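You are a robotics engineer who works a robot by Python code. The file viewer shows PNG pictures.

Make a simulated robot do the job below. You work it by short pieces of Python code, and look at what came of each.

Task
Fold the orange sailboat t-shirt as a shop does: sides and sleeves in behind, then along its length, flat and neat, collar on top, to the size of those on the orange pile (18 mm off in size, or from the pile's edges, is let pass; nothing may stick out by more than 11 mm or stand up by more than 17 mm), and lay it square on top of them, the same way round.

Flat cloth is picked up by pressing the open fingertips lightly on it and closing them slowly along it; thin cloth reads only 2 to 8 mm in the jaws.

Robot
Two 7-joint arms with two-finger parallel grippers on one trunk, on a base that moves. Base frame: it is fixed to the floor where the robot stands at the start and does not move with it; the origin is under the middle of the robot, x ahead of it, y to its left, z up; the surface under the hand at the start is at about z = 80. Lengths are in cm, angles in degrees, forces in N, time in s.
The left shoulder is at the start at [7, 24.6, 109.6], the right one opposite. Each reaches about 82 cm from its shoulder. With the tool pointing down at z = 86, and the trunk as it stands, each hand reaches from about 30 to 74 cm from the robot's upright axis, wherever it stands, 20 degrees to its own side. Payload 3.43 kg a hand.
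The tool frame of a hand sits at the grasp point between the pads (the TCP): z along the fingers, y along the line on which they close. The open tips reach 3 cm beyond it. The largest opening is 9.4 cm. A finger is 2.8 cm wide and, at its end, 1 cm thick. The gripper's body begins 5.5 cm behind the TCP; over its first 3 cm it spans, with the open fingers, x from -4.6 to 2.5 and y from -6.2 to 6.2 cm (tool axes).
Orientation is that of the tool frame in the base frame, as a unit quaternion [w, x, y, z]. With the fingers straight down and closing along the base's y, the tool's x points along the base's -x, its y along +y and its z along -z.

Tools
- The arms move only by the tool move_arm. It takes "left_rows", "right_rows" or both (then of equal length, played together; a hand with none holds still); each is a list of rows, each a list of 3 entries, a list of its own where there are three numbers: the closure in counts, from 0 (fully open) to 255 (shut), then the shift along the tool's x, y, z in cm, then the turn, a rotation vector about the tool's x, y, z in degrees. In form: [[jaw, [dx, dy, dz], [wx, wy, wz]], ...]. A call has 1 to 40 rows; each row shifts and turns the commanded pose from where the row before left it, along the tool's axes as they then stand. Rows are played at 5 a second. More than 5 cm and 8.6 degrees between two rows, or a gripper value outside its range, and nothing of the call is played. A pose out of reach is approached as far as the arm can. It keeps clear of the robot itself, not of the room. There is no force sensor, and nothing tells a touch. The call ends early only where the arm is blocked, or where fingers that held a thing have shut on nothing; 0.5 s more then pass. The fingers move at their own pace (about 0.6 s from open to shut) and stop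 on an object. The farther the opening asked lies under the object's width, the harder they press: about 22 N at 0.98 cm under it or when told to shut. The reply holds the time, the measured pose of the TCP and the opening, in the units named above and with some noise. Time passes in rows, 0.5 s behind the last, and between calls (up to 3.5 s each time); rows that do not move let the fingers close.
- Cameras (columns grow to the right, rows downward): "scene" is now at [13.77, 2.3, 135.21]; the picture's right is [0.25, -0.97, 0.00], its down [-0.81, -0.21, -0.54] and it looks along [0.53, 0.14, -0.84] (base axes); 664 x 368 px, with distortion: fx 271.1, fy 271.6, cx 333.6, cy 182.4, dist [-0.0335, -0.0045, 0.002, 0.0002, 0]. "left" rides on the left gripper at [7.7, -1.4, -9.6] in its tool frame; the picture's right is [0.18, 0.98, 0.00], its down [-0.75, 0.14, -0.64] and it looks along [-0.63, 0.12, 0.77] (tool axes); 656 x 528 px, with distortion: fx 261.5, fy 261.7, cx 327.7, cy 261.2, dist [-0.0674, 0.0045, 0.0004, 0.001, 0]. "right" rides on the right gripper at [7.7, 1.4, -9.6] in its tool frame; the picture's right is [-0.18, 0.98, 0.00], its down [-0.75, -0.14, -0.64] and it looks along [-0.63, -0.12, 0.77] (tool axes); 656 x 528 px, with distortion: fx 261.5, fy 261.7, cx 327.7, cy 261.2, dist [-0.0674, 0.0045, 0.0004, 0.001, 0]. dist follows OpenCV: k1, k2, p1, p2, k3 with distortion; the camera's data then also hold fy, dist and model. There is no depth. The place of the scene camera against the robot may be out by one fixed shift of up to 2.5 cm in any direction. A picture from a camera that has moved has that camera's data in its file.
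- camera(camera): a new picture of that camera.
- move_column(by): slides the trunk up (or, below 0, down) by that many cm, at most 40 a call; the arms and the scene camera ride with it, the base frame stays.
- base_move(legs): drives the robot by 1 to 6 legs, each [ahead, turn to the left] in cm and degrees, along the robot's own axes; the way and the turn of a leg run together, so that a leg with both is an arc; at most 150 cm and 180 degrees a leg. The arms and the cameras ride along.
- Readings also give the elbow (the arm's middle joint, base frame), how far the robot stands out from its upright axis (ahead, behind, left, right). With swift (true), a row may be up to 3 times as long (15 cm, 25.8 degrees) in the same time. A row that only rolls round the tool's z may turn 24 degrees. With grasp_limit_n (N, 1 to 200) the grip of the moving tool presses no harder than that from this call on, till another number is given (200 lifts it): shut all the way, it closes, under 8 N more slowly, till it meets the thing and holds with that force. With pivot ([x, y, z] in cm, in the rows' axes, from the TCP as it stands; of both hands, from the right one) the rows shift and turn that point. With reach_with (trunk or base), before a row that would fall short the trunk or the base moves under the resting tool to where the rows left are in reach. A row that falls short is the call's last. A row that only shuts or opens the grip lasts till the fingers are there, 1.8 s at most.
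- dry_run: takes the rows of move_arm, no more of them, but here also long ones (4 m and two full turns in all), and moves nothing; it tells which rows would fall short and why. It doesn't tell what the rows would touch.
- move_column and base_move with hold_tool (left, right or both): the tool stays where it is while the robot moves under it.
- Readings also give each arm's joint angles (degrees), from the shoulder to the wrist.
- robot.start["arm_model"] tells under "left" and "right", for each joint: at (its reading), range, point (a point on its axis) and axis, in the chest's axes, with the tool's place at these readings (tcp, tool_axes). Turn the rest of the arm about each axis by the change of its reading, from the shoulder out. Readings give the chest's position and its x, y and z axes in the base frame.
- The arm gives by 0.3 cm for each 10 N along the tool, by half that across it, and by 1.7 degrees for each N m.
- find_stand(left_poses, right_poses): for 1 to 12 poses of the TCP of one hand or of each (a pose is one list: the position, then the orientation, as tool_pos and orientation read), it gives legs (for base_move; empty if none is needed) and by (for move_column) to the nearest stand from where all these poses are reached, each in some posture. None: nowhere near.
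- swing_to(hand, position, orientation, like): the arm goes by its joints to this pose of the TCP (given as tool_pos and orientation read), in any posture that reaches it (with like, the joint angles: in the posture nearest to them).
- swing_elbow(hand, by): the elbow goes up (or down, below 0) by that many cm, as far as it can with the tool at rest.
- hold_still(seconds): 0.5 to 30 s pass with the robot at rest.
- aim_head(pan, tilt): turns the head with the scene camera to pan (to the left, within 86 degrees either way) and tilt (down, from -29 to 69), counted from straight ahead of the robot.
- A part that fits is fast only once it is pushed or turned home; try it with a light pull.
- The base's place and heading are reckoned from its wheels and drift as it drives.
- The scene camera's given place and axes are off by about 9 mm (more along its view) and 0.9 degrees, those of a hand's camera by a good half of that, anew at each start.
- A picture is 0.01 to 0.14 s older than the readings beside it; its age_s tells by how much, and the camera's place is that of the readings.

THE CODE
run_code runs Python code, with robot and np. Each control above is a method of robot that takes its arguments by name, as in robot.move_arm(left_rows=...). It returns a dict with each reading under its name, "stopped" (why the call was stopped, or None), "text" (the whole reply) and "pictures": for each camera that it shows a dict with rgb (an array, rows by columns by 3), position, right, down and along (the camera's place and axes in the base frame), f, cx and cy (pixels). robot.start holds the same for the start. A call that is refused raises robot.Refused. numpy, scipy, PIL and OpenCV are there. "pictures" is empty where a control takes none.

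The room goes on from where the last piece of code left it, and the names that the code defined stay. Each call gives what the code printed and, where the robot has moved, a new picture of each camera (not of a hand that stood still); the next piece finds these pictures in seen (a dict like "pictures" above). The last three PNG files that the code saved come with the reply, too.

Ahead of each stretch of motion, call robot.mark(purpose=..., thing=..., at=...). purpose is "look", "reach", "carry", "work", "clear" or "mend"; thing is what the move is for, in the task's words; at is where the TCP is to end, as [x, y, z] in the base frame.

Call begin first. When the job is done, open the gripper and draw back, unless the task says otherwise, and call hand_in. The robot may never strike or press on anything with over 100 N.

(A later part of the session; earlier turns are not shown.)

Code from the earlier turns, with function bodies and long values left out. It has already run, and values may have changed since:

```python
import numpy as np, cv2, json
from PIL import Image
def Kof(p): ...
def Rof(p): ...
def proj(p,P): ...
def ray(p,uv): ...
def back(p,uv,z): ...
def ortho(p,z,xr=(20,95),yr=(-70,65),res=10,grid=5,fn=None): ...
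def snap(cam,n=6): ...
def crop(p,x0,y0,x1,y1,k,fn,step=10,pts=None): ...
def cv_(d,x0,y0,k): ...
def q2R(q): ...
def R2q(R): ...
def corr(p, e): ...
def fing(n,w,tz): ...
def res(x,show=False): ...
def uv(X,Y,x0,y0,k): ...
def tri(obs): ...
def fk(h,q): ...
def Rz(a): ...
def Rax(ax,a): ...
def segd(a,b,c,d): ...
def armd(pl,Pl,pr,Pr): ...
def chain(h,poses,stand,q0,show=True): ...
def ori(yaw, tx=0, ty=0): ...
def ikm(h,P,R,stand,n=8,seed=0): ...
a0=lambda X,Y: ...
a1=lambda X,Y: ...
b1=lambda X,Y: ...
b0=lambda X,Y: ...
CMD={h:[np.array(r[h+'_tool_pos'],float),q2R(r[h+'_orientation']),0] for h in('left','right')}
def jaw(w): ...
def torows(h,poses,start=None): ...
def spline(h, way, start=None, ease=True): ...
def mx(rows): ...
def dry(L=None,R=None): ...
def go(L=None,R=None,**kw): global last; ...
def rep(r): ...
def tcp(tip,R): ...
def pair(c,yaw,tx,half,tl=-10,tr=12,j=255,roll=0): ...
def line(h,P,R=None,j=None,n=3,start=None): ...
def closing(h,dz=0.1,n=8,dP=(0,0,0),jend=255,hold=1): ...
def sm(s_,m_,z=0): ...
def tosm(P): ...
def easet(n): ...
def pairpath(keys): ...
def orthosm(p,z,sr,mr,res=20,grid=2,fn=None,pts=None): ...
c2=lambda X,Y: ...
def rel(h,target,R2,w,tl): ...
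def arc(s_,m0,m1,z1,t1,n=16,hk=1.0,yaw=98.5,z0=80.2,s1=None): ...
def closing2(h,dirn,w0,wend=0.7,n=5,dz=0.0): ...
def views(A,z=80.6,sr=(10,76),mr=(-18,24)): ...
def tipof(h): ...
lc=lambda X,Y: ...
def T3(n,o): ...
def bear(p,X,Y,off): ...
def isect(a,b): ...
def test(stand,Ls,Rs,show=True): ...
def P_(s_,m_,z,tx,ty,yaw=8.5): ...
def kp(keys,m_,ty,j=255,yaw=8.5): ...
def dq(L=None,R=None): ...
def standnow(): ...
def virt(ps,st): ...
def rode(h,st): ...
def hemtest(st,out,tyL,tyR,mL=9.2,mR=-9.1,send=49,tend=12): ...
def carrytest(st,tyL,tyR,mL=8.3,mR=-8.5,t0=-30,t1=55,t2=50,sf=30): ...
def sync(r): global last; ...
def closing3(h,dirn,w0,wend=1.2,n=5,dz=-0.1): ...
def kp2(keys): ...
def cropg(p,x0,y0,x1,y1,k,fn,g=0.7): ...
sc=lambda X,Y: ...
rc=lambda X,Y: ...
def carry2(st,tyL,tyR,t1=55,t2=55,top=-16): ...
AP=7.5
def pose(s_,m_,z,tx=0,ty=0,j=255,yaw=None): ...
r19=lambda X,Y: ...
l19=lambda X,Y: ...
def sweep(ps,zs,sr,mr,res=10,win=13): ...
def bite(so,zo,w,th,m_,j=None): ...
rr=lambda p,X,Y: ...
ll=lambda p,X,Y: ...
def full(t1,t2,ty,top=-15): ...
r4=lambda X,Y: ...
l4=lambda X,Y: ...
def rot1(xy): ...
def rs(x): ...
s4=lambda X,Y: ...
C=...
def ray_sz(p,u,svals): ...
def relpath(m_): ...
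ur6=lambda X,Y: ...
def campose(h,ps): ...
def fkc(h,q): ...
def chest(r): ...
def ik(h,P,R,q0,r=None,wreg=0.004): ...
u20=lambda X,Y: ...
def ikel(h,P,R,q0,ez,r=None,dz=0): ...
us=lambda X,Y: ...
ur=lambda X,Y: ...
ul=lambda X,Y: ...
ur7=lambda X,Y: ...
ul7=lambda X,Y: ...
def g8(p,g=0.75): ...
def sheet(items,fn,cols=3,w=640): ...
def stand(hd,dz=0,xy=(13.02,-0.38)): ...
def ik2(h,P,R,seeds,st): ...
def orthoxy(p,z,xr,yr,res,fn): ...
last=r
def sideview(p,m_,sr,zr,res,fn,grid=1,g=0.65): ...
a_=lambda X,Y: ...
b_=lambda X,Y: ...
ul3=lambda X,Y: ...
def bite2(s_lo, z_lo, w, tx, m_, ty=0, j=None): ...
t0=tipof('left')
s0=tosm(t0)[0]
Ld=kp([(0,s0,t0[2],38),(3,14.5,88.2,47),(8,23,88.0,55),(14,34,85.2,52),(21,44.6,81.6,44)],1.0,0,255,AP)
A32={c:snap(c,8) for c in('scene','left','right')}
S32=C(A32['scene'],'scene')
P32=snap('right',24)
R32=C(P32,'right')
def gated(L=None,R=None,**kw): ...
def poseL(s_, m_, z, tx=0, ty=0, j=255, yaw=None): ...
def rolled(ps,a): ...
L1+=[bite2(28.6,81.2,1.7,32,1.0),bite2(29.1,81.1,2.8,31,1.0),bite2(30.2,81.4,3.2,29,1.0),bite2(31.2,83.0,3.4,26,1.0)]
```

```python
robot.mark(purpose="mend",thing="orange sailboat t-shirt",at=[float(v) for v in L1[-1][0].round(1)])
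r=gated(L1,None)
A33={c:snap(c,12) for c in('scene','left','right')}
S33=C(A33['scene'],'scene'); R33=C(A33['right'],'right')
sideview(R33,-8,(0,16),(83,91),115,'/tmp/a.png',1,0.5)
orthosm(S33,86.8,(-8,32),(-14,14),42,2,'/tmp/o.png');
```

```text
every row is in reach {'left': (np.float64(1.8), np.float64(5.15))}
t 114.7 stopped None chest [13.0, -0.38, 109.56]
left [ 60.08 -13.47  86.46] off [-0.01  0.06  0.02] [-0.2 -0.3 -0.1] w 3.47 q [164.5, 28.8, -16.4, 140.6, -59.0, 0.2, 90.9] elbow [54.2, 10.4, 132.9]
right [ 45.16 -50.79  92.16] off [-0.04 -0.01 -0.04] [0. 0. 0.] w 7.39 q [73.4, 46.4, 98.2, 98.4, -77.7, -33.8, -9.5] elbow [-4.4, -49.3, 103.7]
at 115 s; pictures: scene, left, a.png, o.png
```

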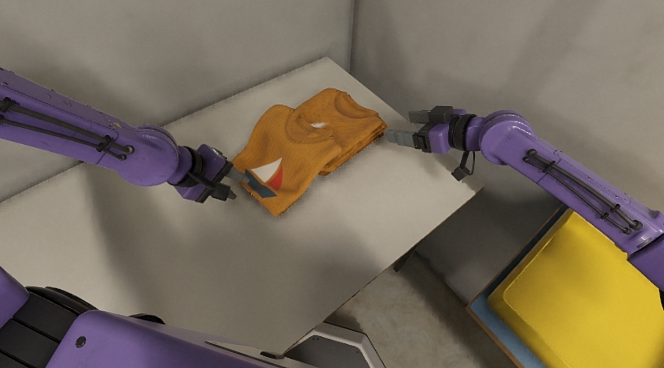

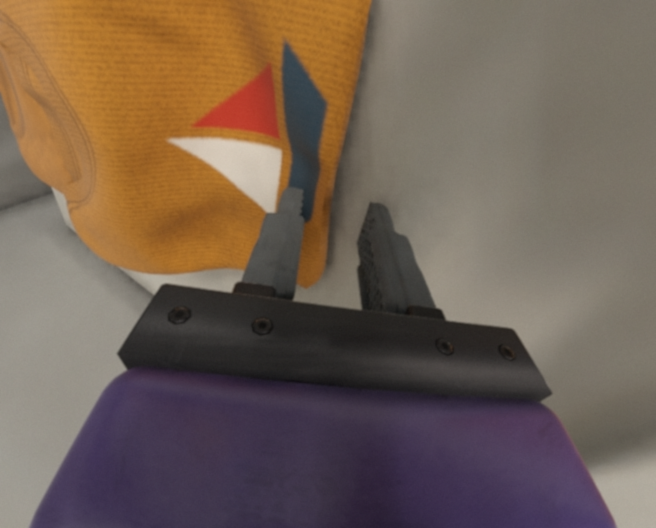

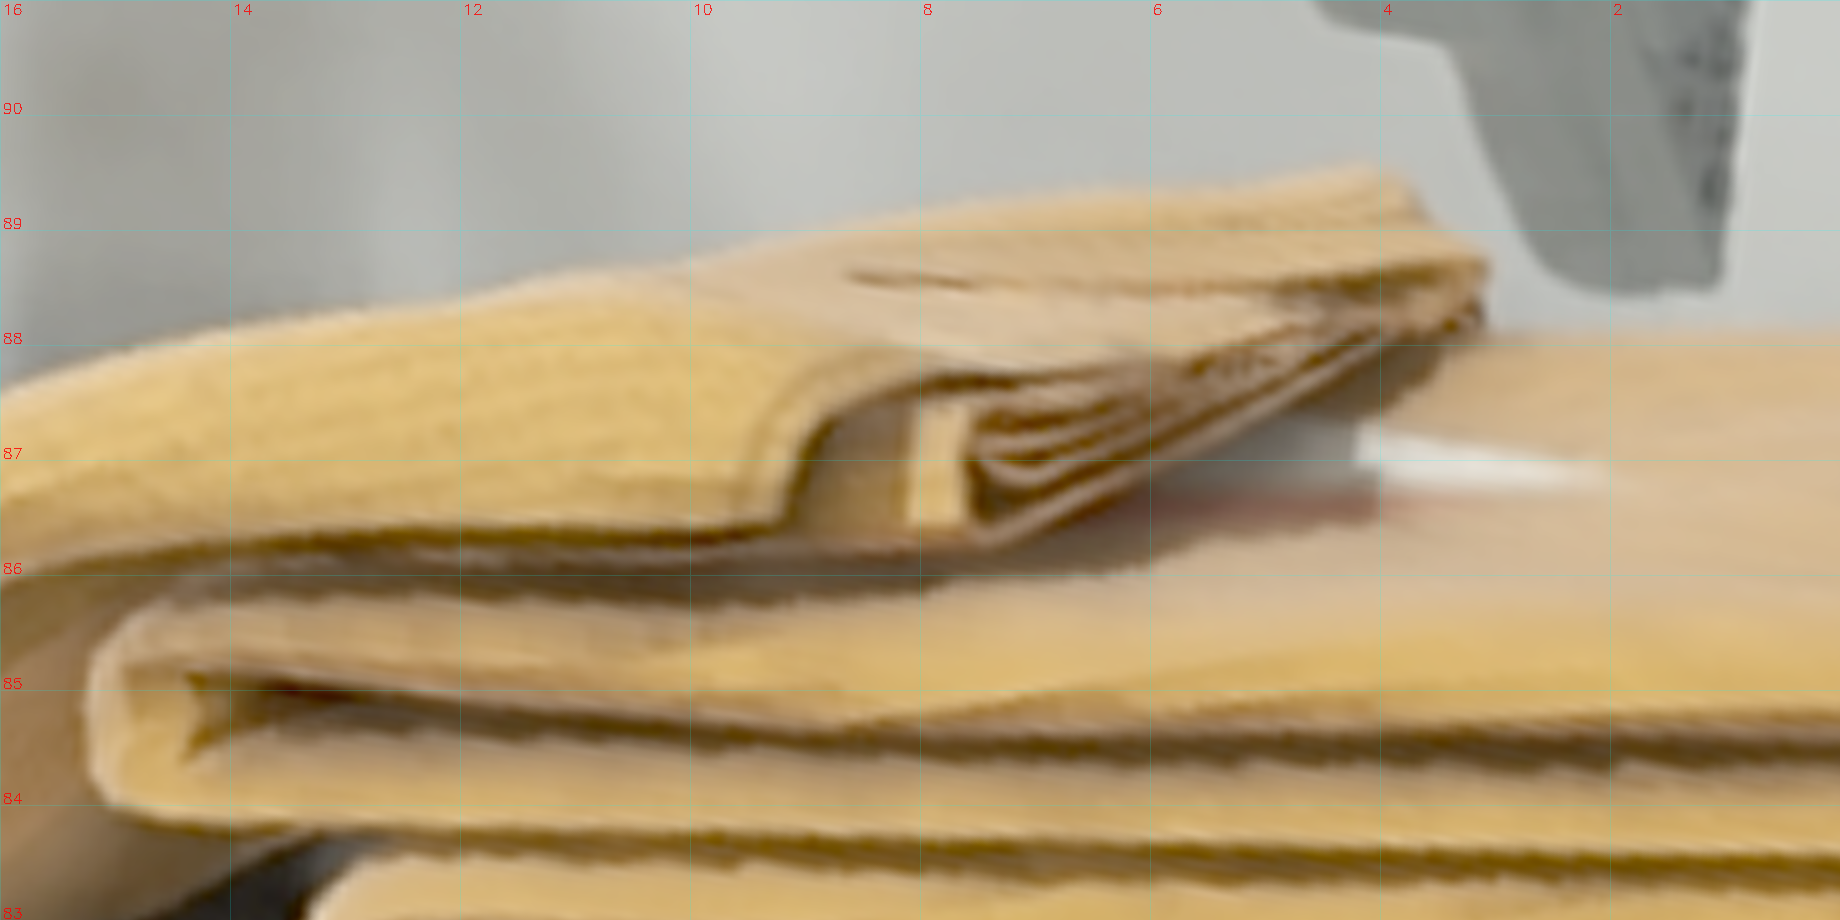

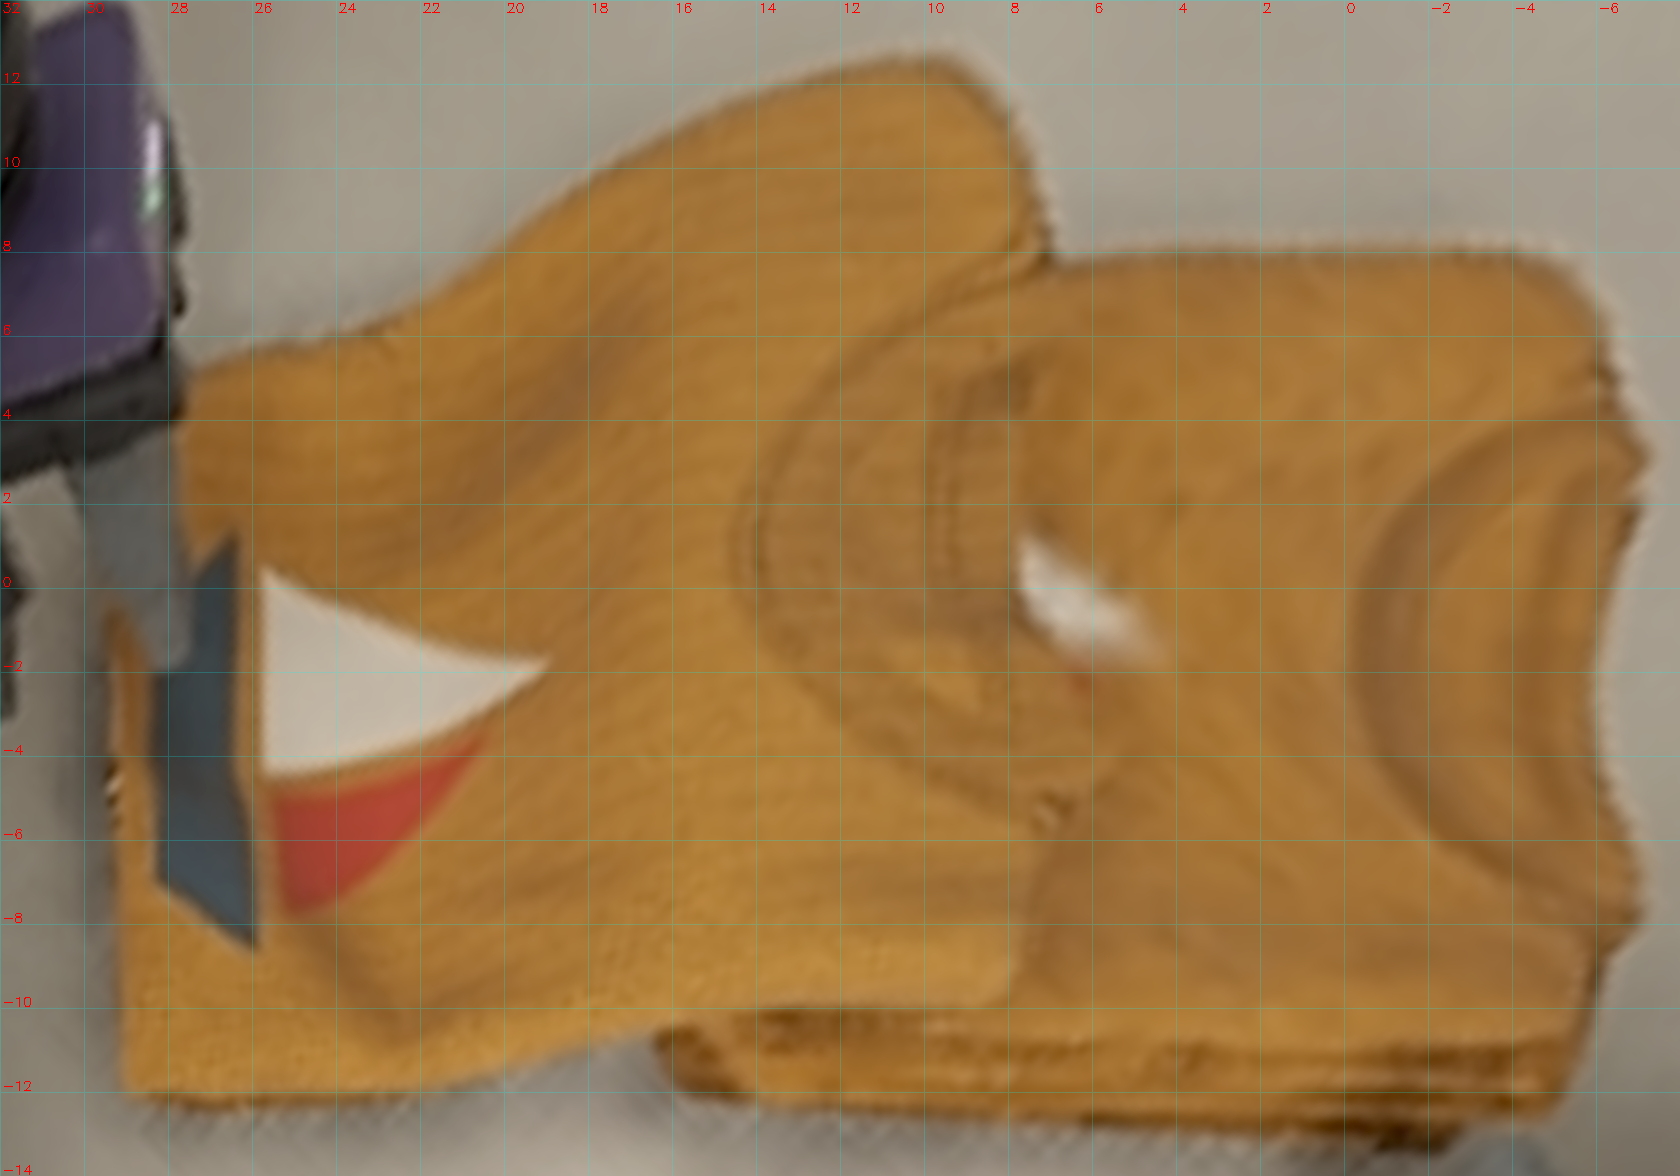

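```python
L2=spline('left',[(6,*rolled(pose(28,3,91,16,0,jaw(4),AP),42)),(13,*rolled(pose(19,6,94.5,4,0,jaw(4.5),AP),96)),(19,*rolled(pose(12,8,94,-4,0,jaw(4.5),AP),141)),(25,*rolled(pose(8,9,91.5,-10,0,jaw(4.5),AP),179.9))])
R2=spline('right',[(10,*pose(1,-12,93.5,-3,-38,jaw(5.5),AP)),(25,*pose(7.5,-4.8,91,-12,-5,jaw(4.5),AP))])
q=np.array(last['right_joint angles']); el=[]
for P,R,j in R2: q,e,pts=ik('right',P,R,q); el.append(pts[3].round().tolist())
print(el[::4],q.round())
robot.mark(purpose="mend",thing="orange sailboat t-shirt",at=[float(v) for v in L2[-1][0].round(1)])
r=gated(L2,R2)
A34={c:snap(c,10) for c in('scene','left','right')}
L34=C(A34['left'],'left'); R34=C(A34['right'],'right')
for q in(L34,R34): print(tosm(q['position']),q['position'][2])
a=orthosm(L34,86.8,(0,20),(-13,14),44,1); b=orthosm(R34,86.8,(0,20),(-13,14),44,1)
Image.fromarray(np.hstack([a,b])).save('/tmp/o.png')
```

```text
[[-4.0, -49.0, 104.0], [-1.0, -50.0, 107.0], [3.0, -49.0, 109.0], [8.0, -48.0, 111.0], [13.0, -46.0, 112.0], [18.0, -41.0, 112.0], [24.0, -34.0, 111.0]] [  94.  -20.   88.   23.  -37. -110.   19.]
every row is in reach {'left': (np.float64(1.89), np.float64(8.45)), 'right': (np.float64(0.93), np.float64(2.44))}
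t 120.4 stopped None chest [13.03, -0.38, 109.61]
left [ 71.05 -35.8   94.52] off [-0.04 -0.01  0.07] [-0.2 -0.2 -0.2] w 4.37 q [117.6, 9.3, 23.3, 49.1, 0.8, -98.7, -77.7] elbow [55.9, -10.1, 120.5]
right [ 57.21 -38.21  93.96] off [-0.01  0.01  0.04] [ 0.1 -0.  -0.2] w 4.48 q [94.1, -19.1, 86.2, 24.8, -35.5, -109.2, 19.6] elbow [23.4, -34.4, 111.3]
[ 7.37679854 15.88898787] 104.29655492792604
[  6.41154331 -13.17171607] 103.41977710845416
at 120 s; pictures: scene, right, left, o.png
```

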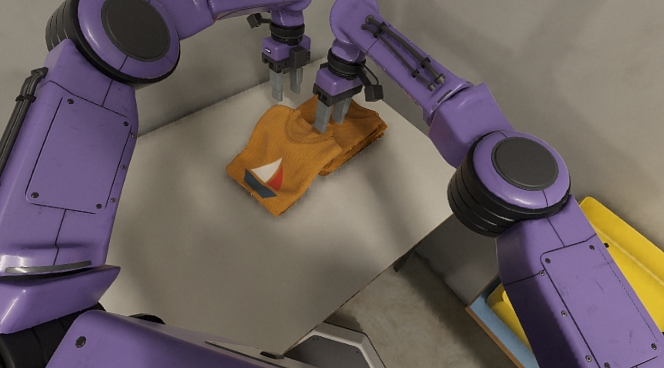

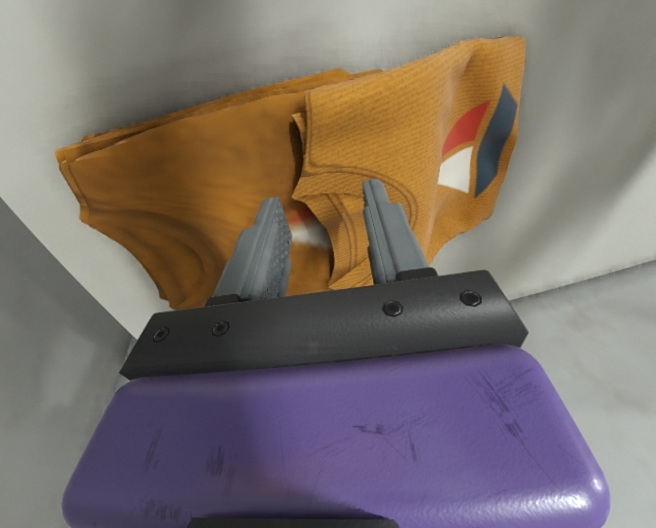

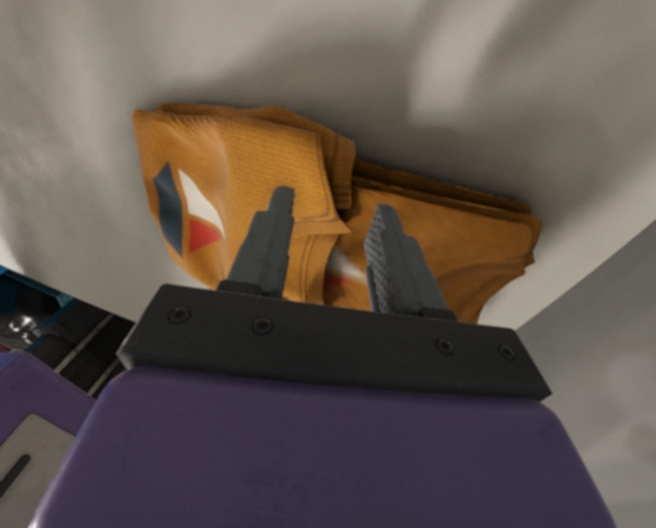

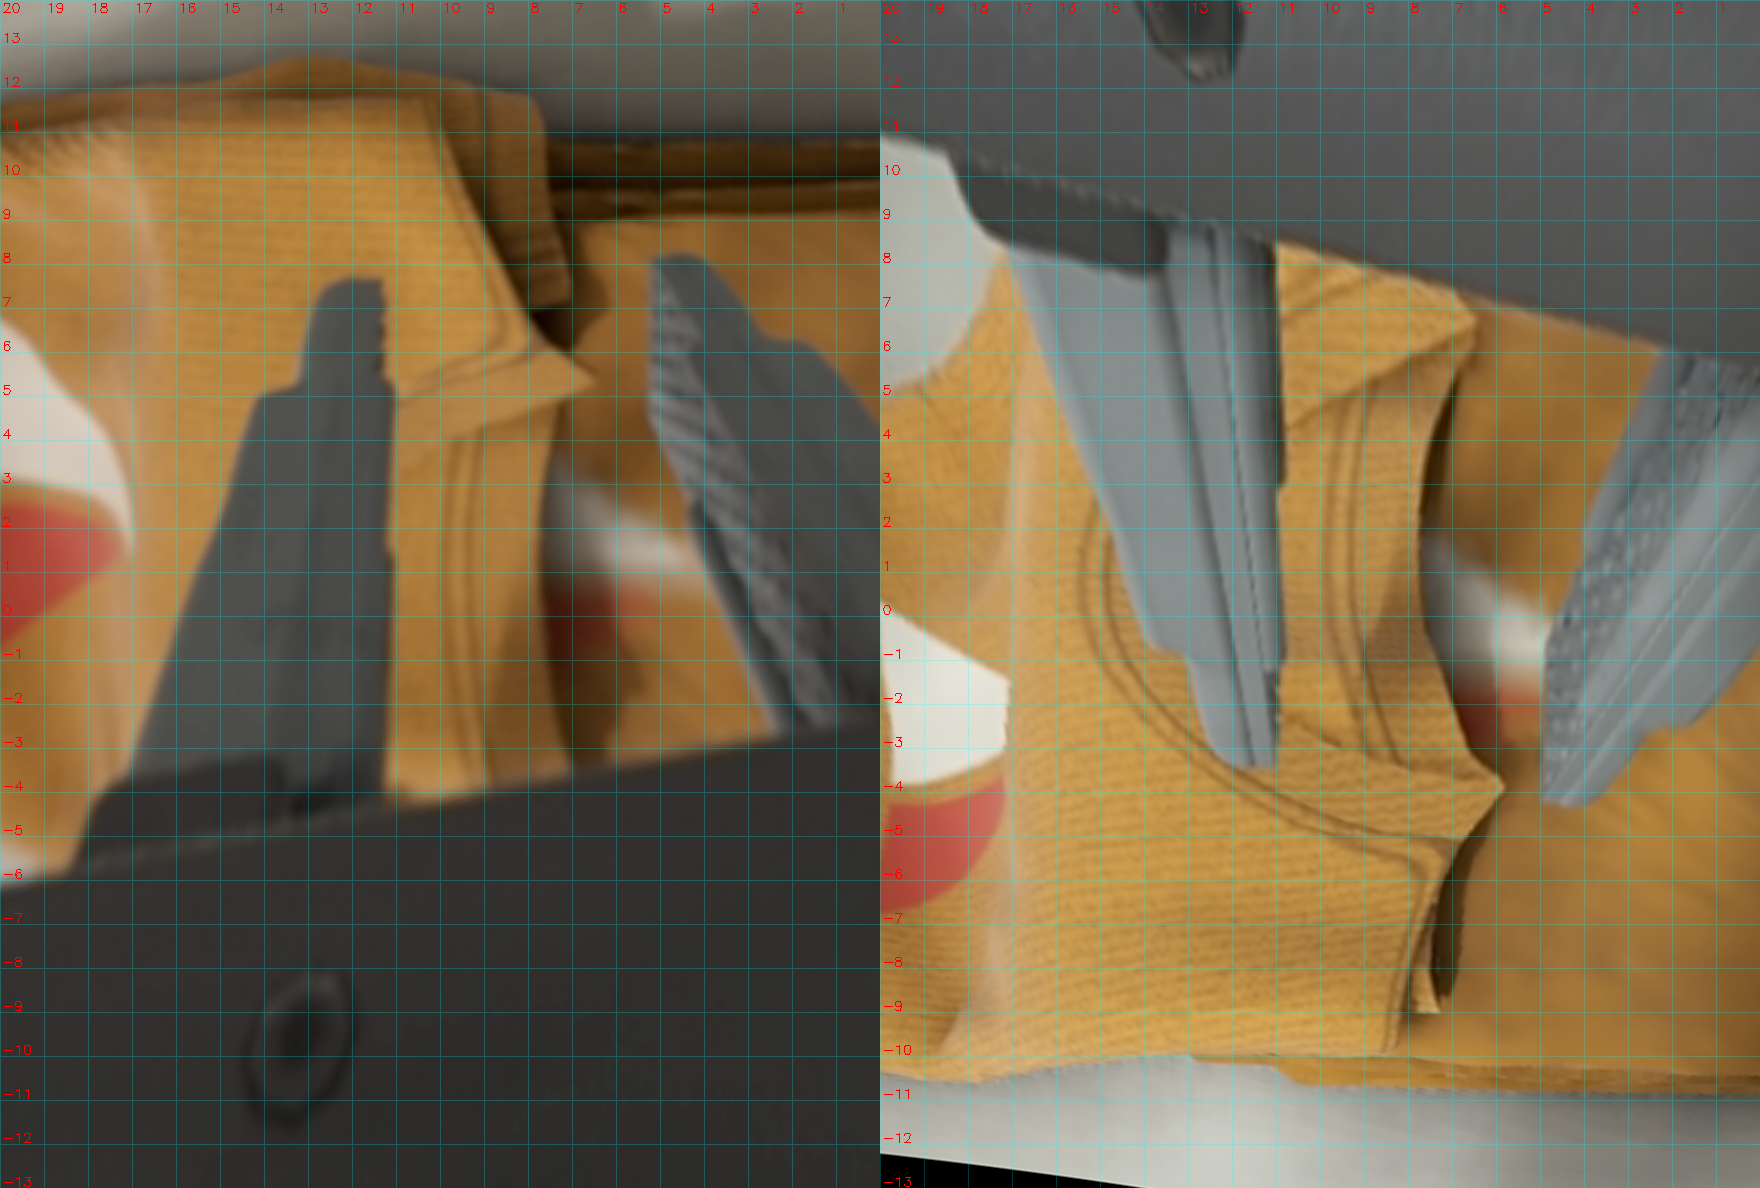

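```python
PL=snap('left',24); PR=snap('right',16); L34=C(PL,'left'); R34=C(PR,'right')
cropg(PL,120,85,400,260,6.5,'/tmp/l.png',0.5)
cropg(PR,270,20,540,300,5,'/tmp/r.png',0.7)
S34=C(A34['scene'],'scene')
cropg(A34['scene'],215,90,395,225,9,'/tmp/s.png',0.7)
```

```text
at 120 s; pictures: l.png, r.png, s.png
```

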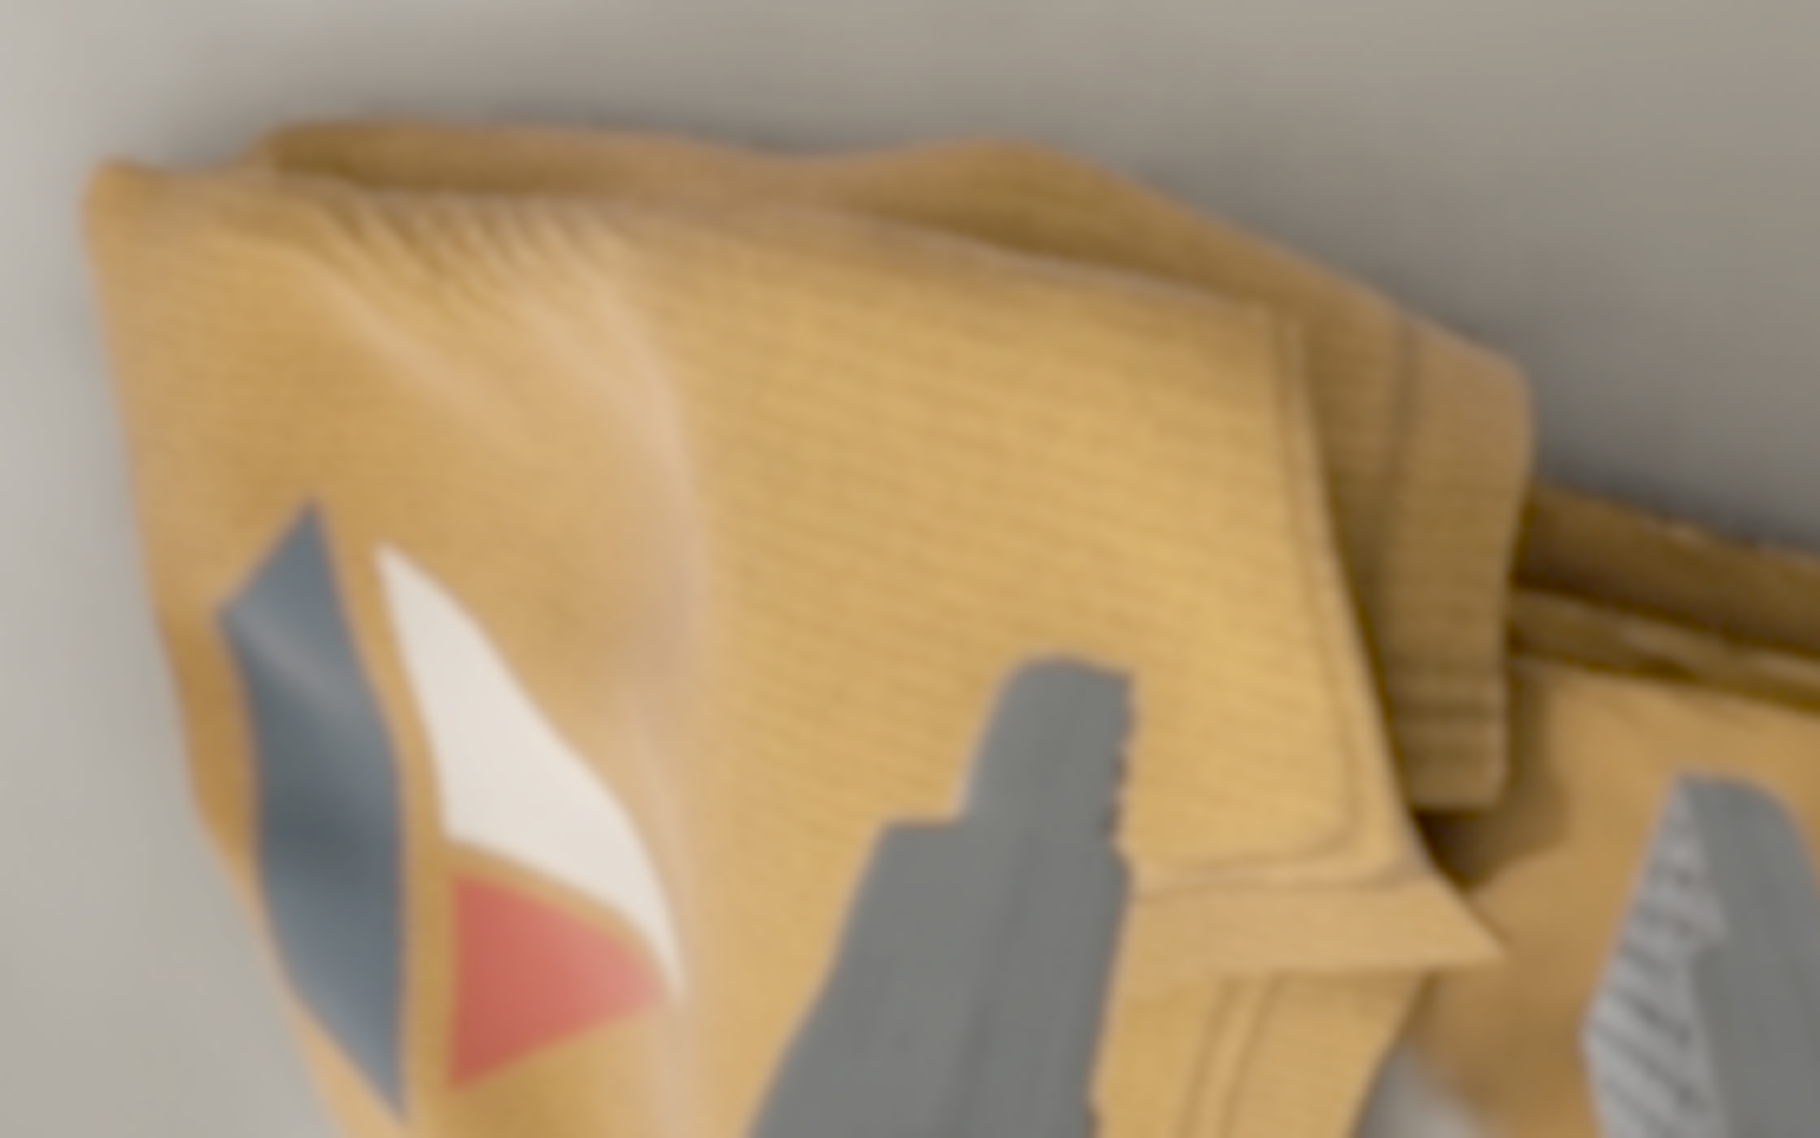

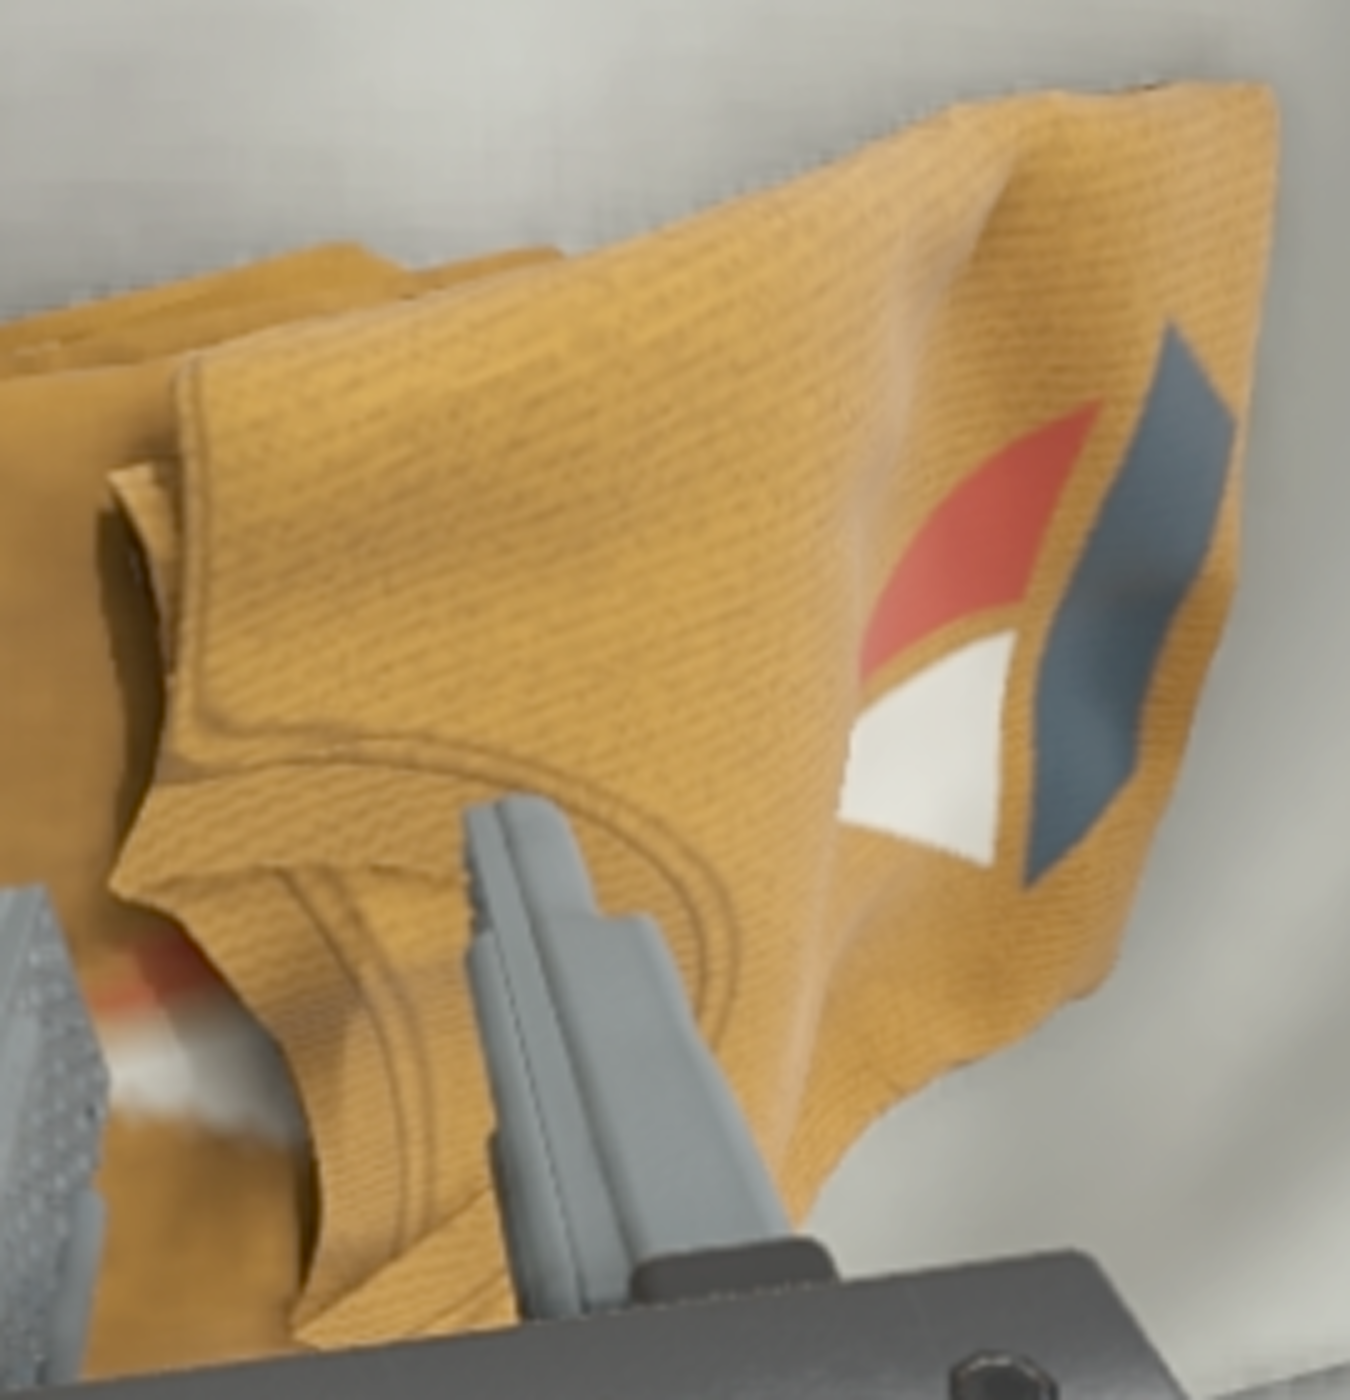

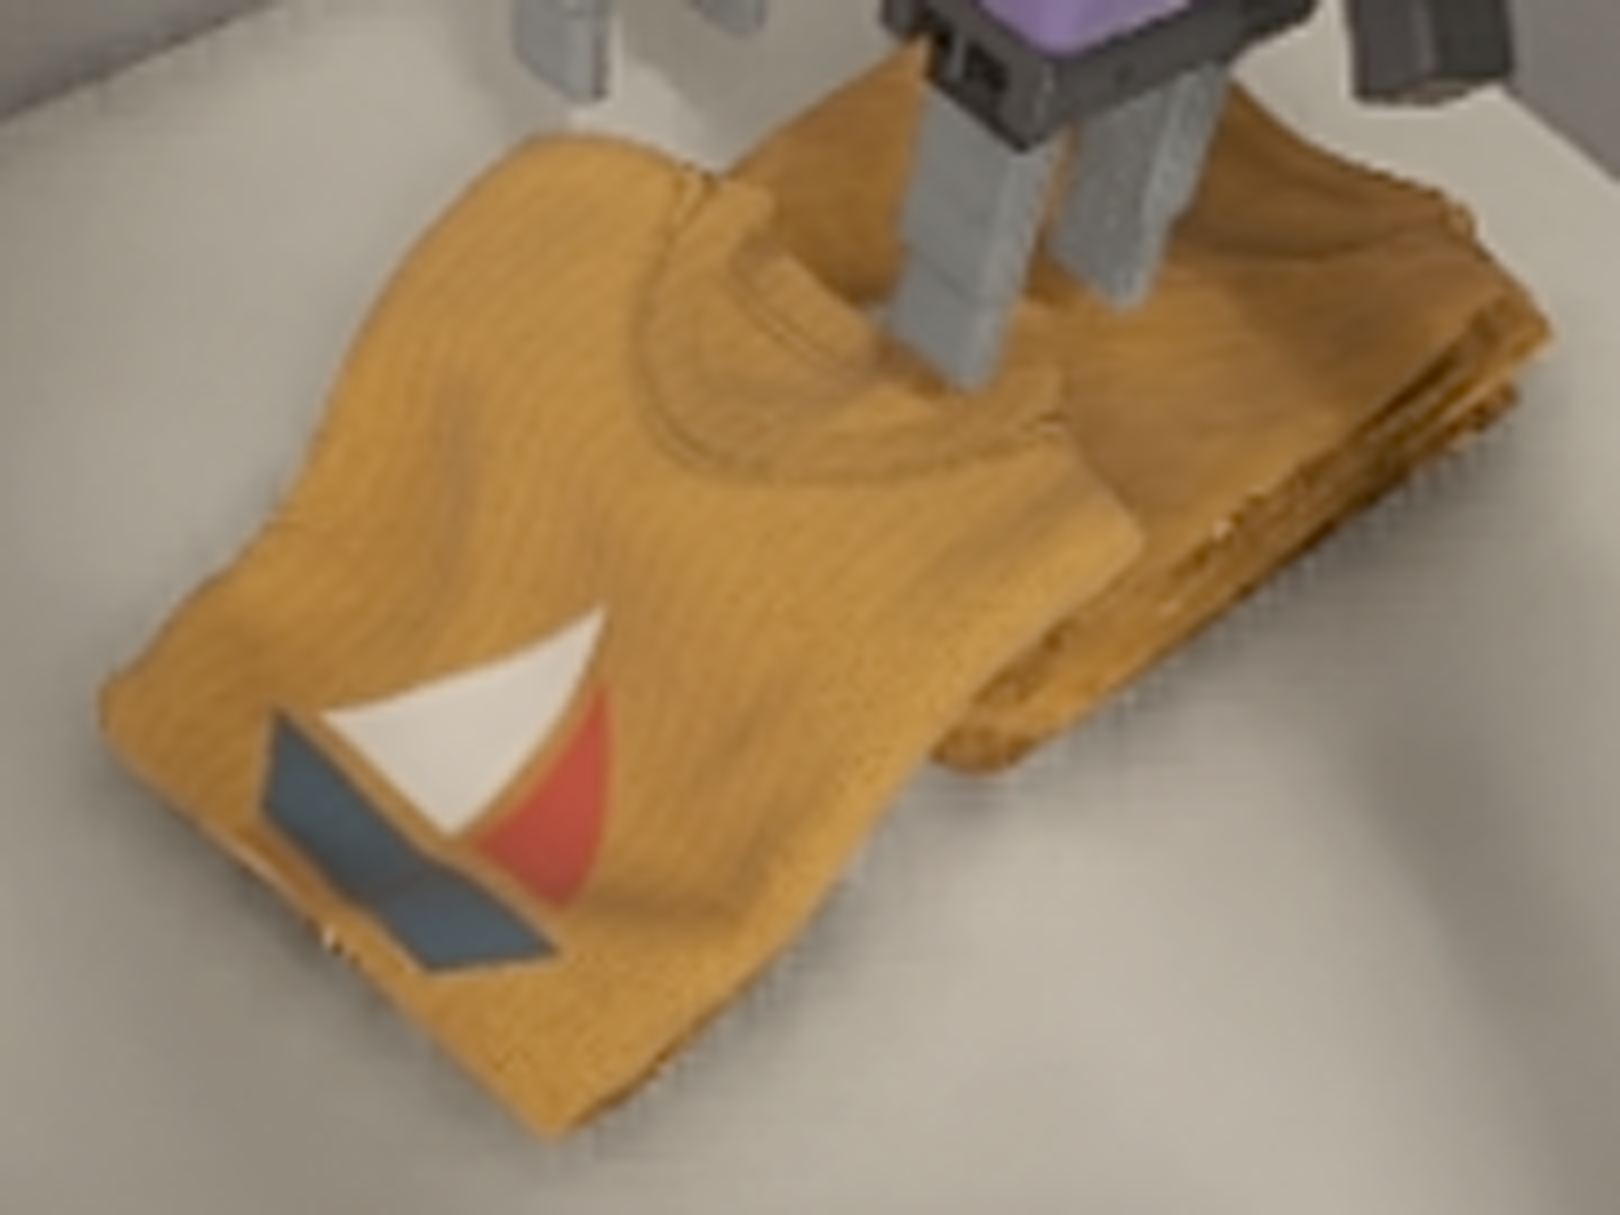

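```python
l_=lambda X,Y:(L34,uv(X,Y,120,85,6.5)); r_=lambda X,Y:(R34,uv(X,Y,270,20,5)); s_f=lambda X,Y:(S34,uv(X,Y,215,90,9))
def sv_(X,Y,p=R33,m_=-8,s1=16,z1=91,res=115): return (p,proj(p,sm(s1-X/res,m_,z1-Y/res)))
T3('near collar tip',[r_(108,888),s_f(1062,372)])
T3('far collar tip',[r_(292,1338),l_(1503,953),s_f(768,190)])
T3('far collar tip',[r_(292,1338),l_(1503,953)])
T3('near shoulder',[r_(180,370),s_f(1140,545)])
T3('near shoulder',[r_(180,370),sv_(785,470)])
T3('near hem corner',[r_(108,472),sv_(972,470)])
T3('far hem corner',[l_(1525,375),sv_(1480,315)])
T3('far shoulder',[l_(1295,315),sv_(1400,200)])
T3('far fold corner',[l_(95,170),s_f(100,700)])
T3('near fold corner',[r_(1275,88),s_f(555,1138)])
T3('sail tip',[l_(685,1000),s_f(606,602)])
T3('hull far',[l_(315,495),s_f(276,705),r_(1025,892)])
T3('hull near',[l_(408,1128),s_f(565,955),r_(1170,315)])
for nm,(p,u) in [('hem bulge',l_(1010,140)),('hem half far',l_(790,158)),('hem half far',l_(600,128)),('hem half far',l_(300,120)),('top far',l_(1000,255)),('top far',l_(750,205)),('flap edge',l_(1495,803)),('pile far',l_(1700,530))]:
    print(nm,[(z,tosm(back(p,u,z)[0]).round(1).tolist()) for z in (80.5,83,85,86,87)])
```

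```text
near collar tip [ 5.8  -4.42] z 87.42 err 2.6
far collar tip [6.54 5.84] z 87.47 err 1.0
far collar tip [6.48 5.83] z 87.56 err 0.7
near shoulder [ 8.36 -9.86] z 87.02 err 0.5
near shoulder [ 8.27 -9.91] z 87.24 err 0.9
near hem corner [ 7.2  -9.06] z 87.08 err 1.4
far hem corner [ 7.9  11.56] z 86.04 err 0.0
far shoulder [ 9.68 12.13] z 87.91 err 5.7
far fold corner [28.22  9.01] z 81.59 err 0.1
near fold corner [27.74 -9.12] z 80.99 err 0.9
sail tip [18.01 -0.22] z 84.78 err 0.4
hull far [25.09  5.18] z 82.06 err 0.4
hull near [24.85 -6.47] z 82.86 err 0.2
hem bulge [(80.5, [15.3, 11.6]), (83, [14.4, 12.0]), (85, [13.8, 12.4]), (86, [13.4, 12.6]), (87, [13.1, 12.8])]
hem half far [(80.5, [18.3, 10.8]), (83, [17.1, 11.3]), (85, [16.2, 11.7]), (86, [15.7, 12.0]), (87, [15.3, 12.2])]
hem half far [(80.5, [21.0, 10.6]), (83, [19.6, 11.2]), (85, [18.4, 11.6]), (86, [17.9, 11.9]), (87, [17.3, 12.1])]
hem half far [(80.5, [25.6, 9.9]), (83, [23.7, 10.6]), (85, [22.2, 11.1]), (86, [21.4, 11.3]), (87, [20.6, 11.6])]
top far [(80.5, [15.3, 10.2]), (83, [14.4, 10.8]), (85, [13.8, 11.2]), (86, [13.4, 11.5]), (87, [13.1, 11.7])]
top far [(80.5, [18.8, 10.1]), (83, [17.6, 10.7]), (85, [16.7, 11.2]), (86, [16.2, 11.4]), (87, [15.7, 11.7])]
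flap edge [(80.5, [6.9, 4.1]), (83, [7.0, 5.4]), (85, [7.0, 6.3]), (86, [7.0, 6.8]), (87, [7.1, 7.3])]
pile far [(80.5, [5.2, 8.9]), (83, [5.4, 9.6]), (85, [5.6, 10.2]), (86, [5.7, 10.5]), (87, [5.8, 10.8])]
at 120 s; pictures: none, as the robot has not moved
```

```python
a=orthosm(L34,84.5,(-14,9),(-13,13),40,1); b=orthosm(R34,84.5,(-14,9),(-13,13),40,1)
o=np.hstack([a,b]); Image.fromarray(np.clip(255*(o/255.)**0.75,0,255).astype(np.uint8)).save('/tmp/o.png')
cropg(PL,345,140,560,330,7,'/tmp/l.png',0.5); cropg(PR,45,60,330,320,5.5,'/tmp/r.png',0.6)
```

```text
at 120 s; pictures: o.png, l.png, r.png
```

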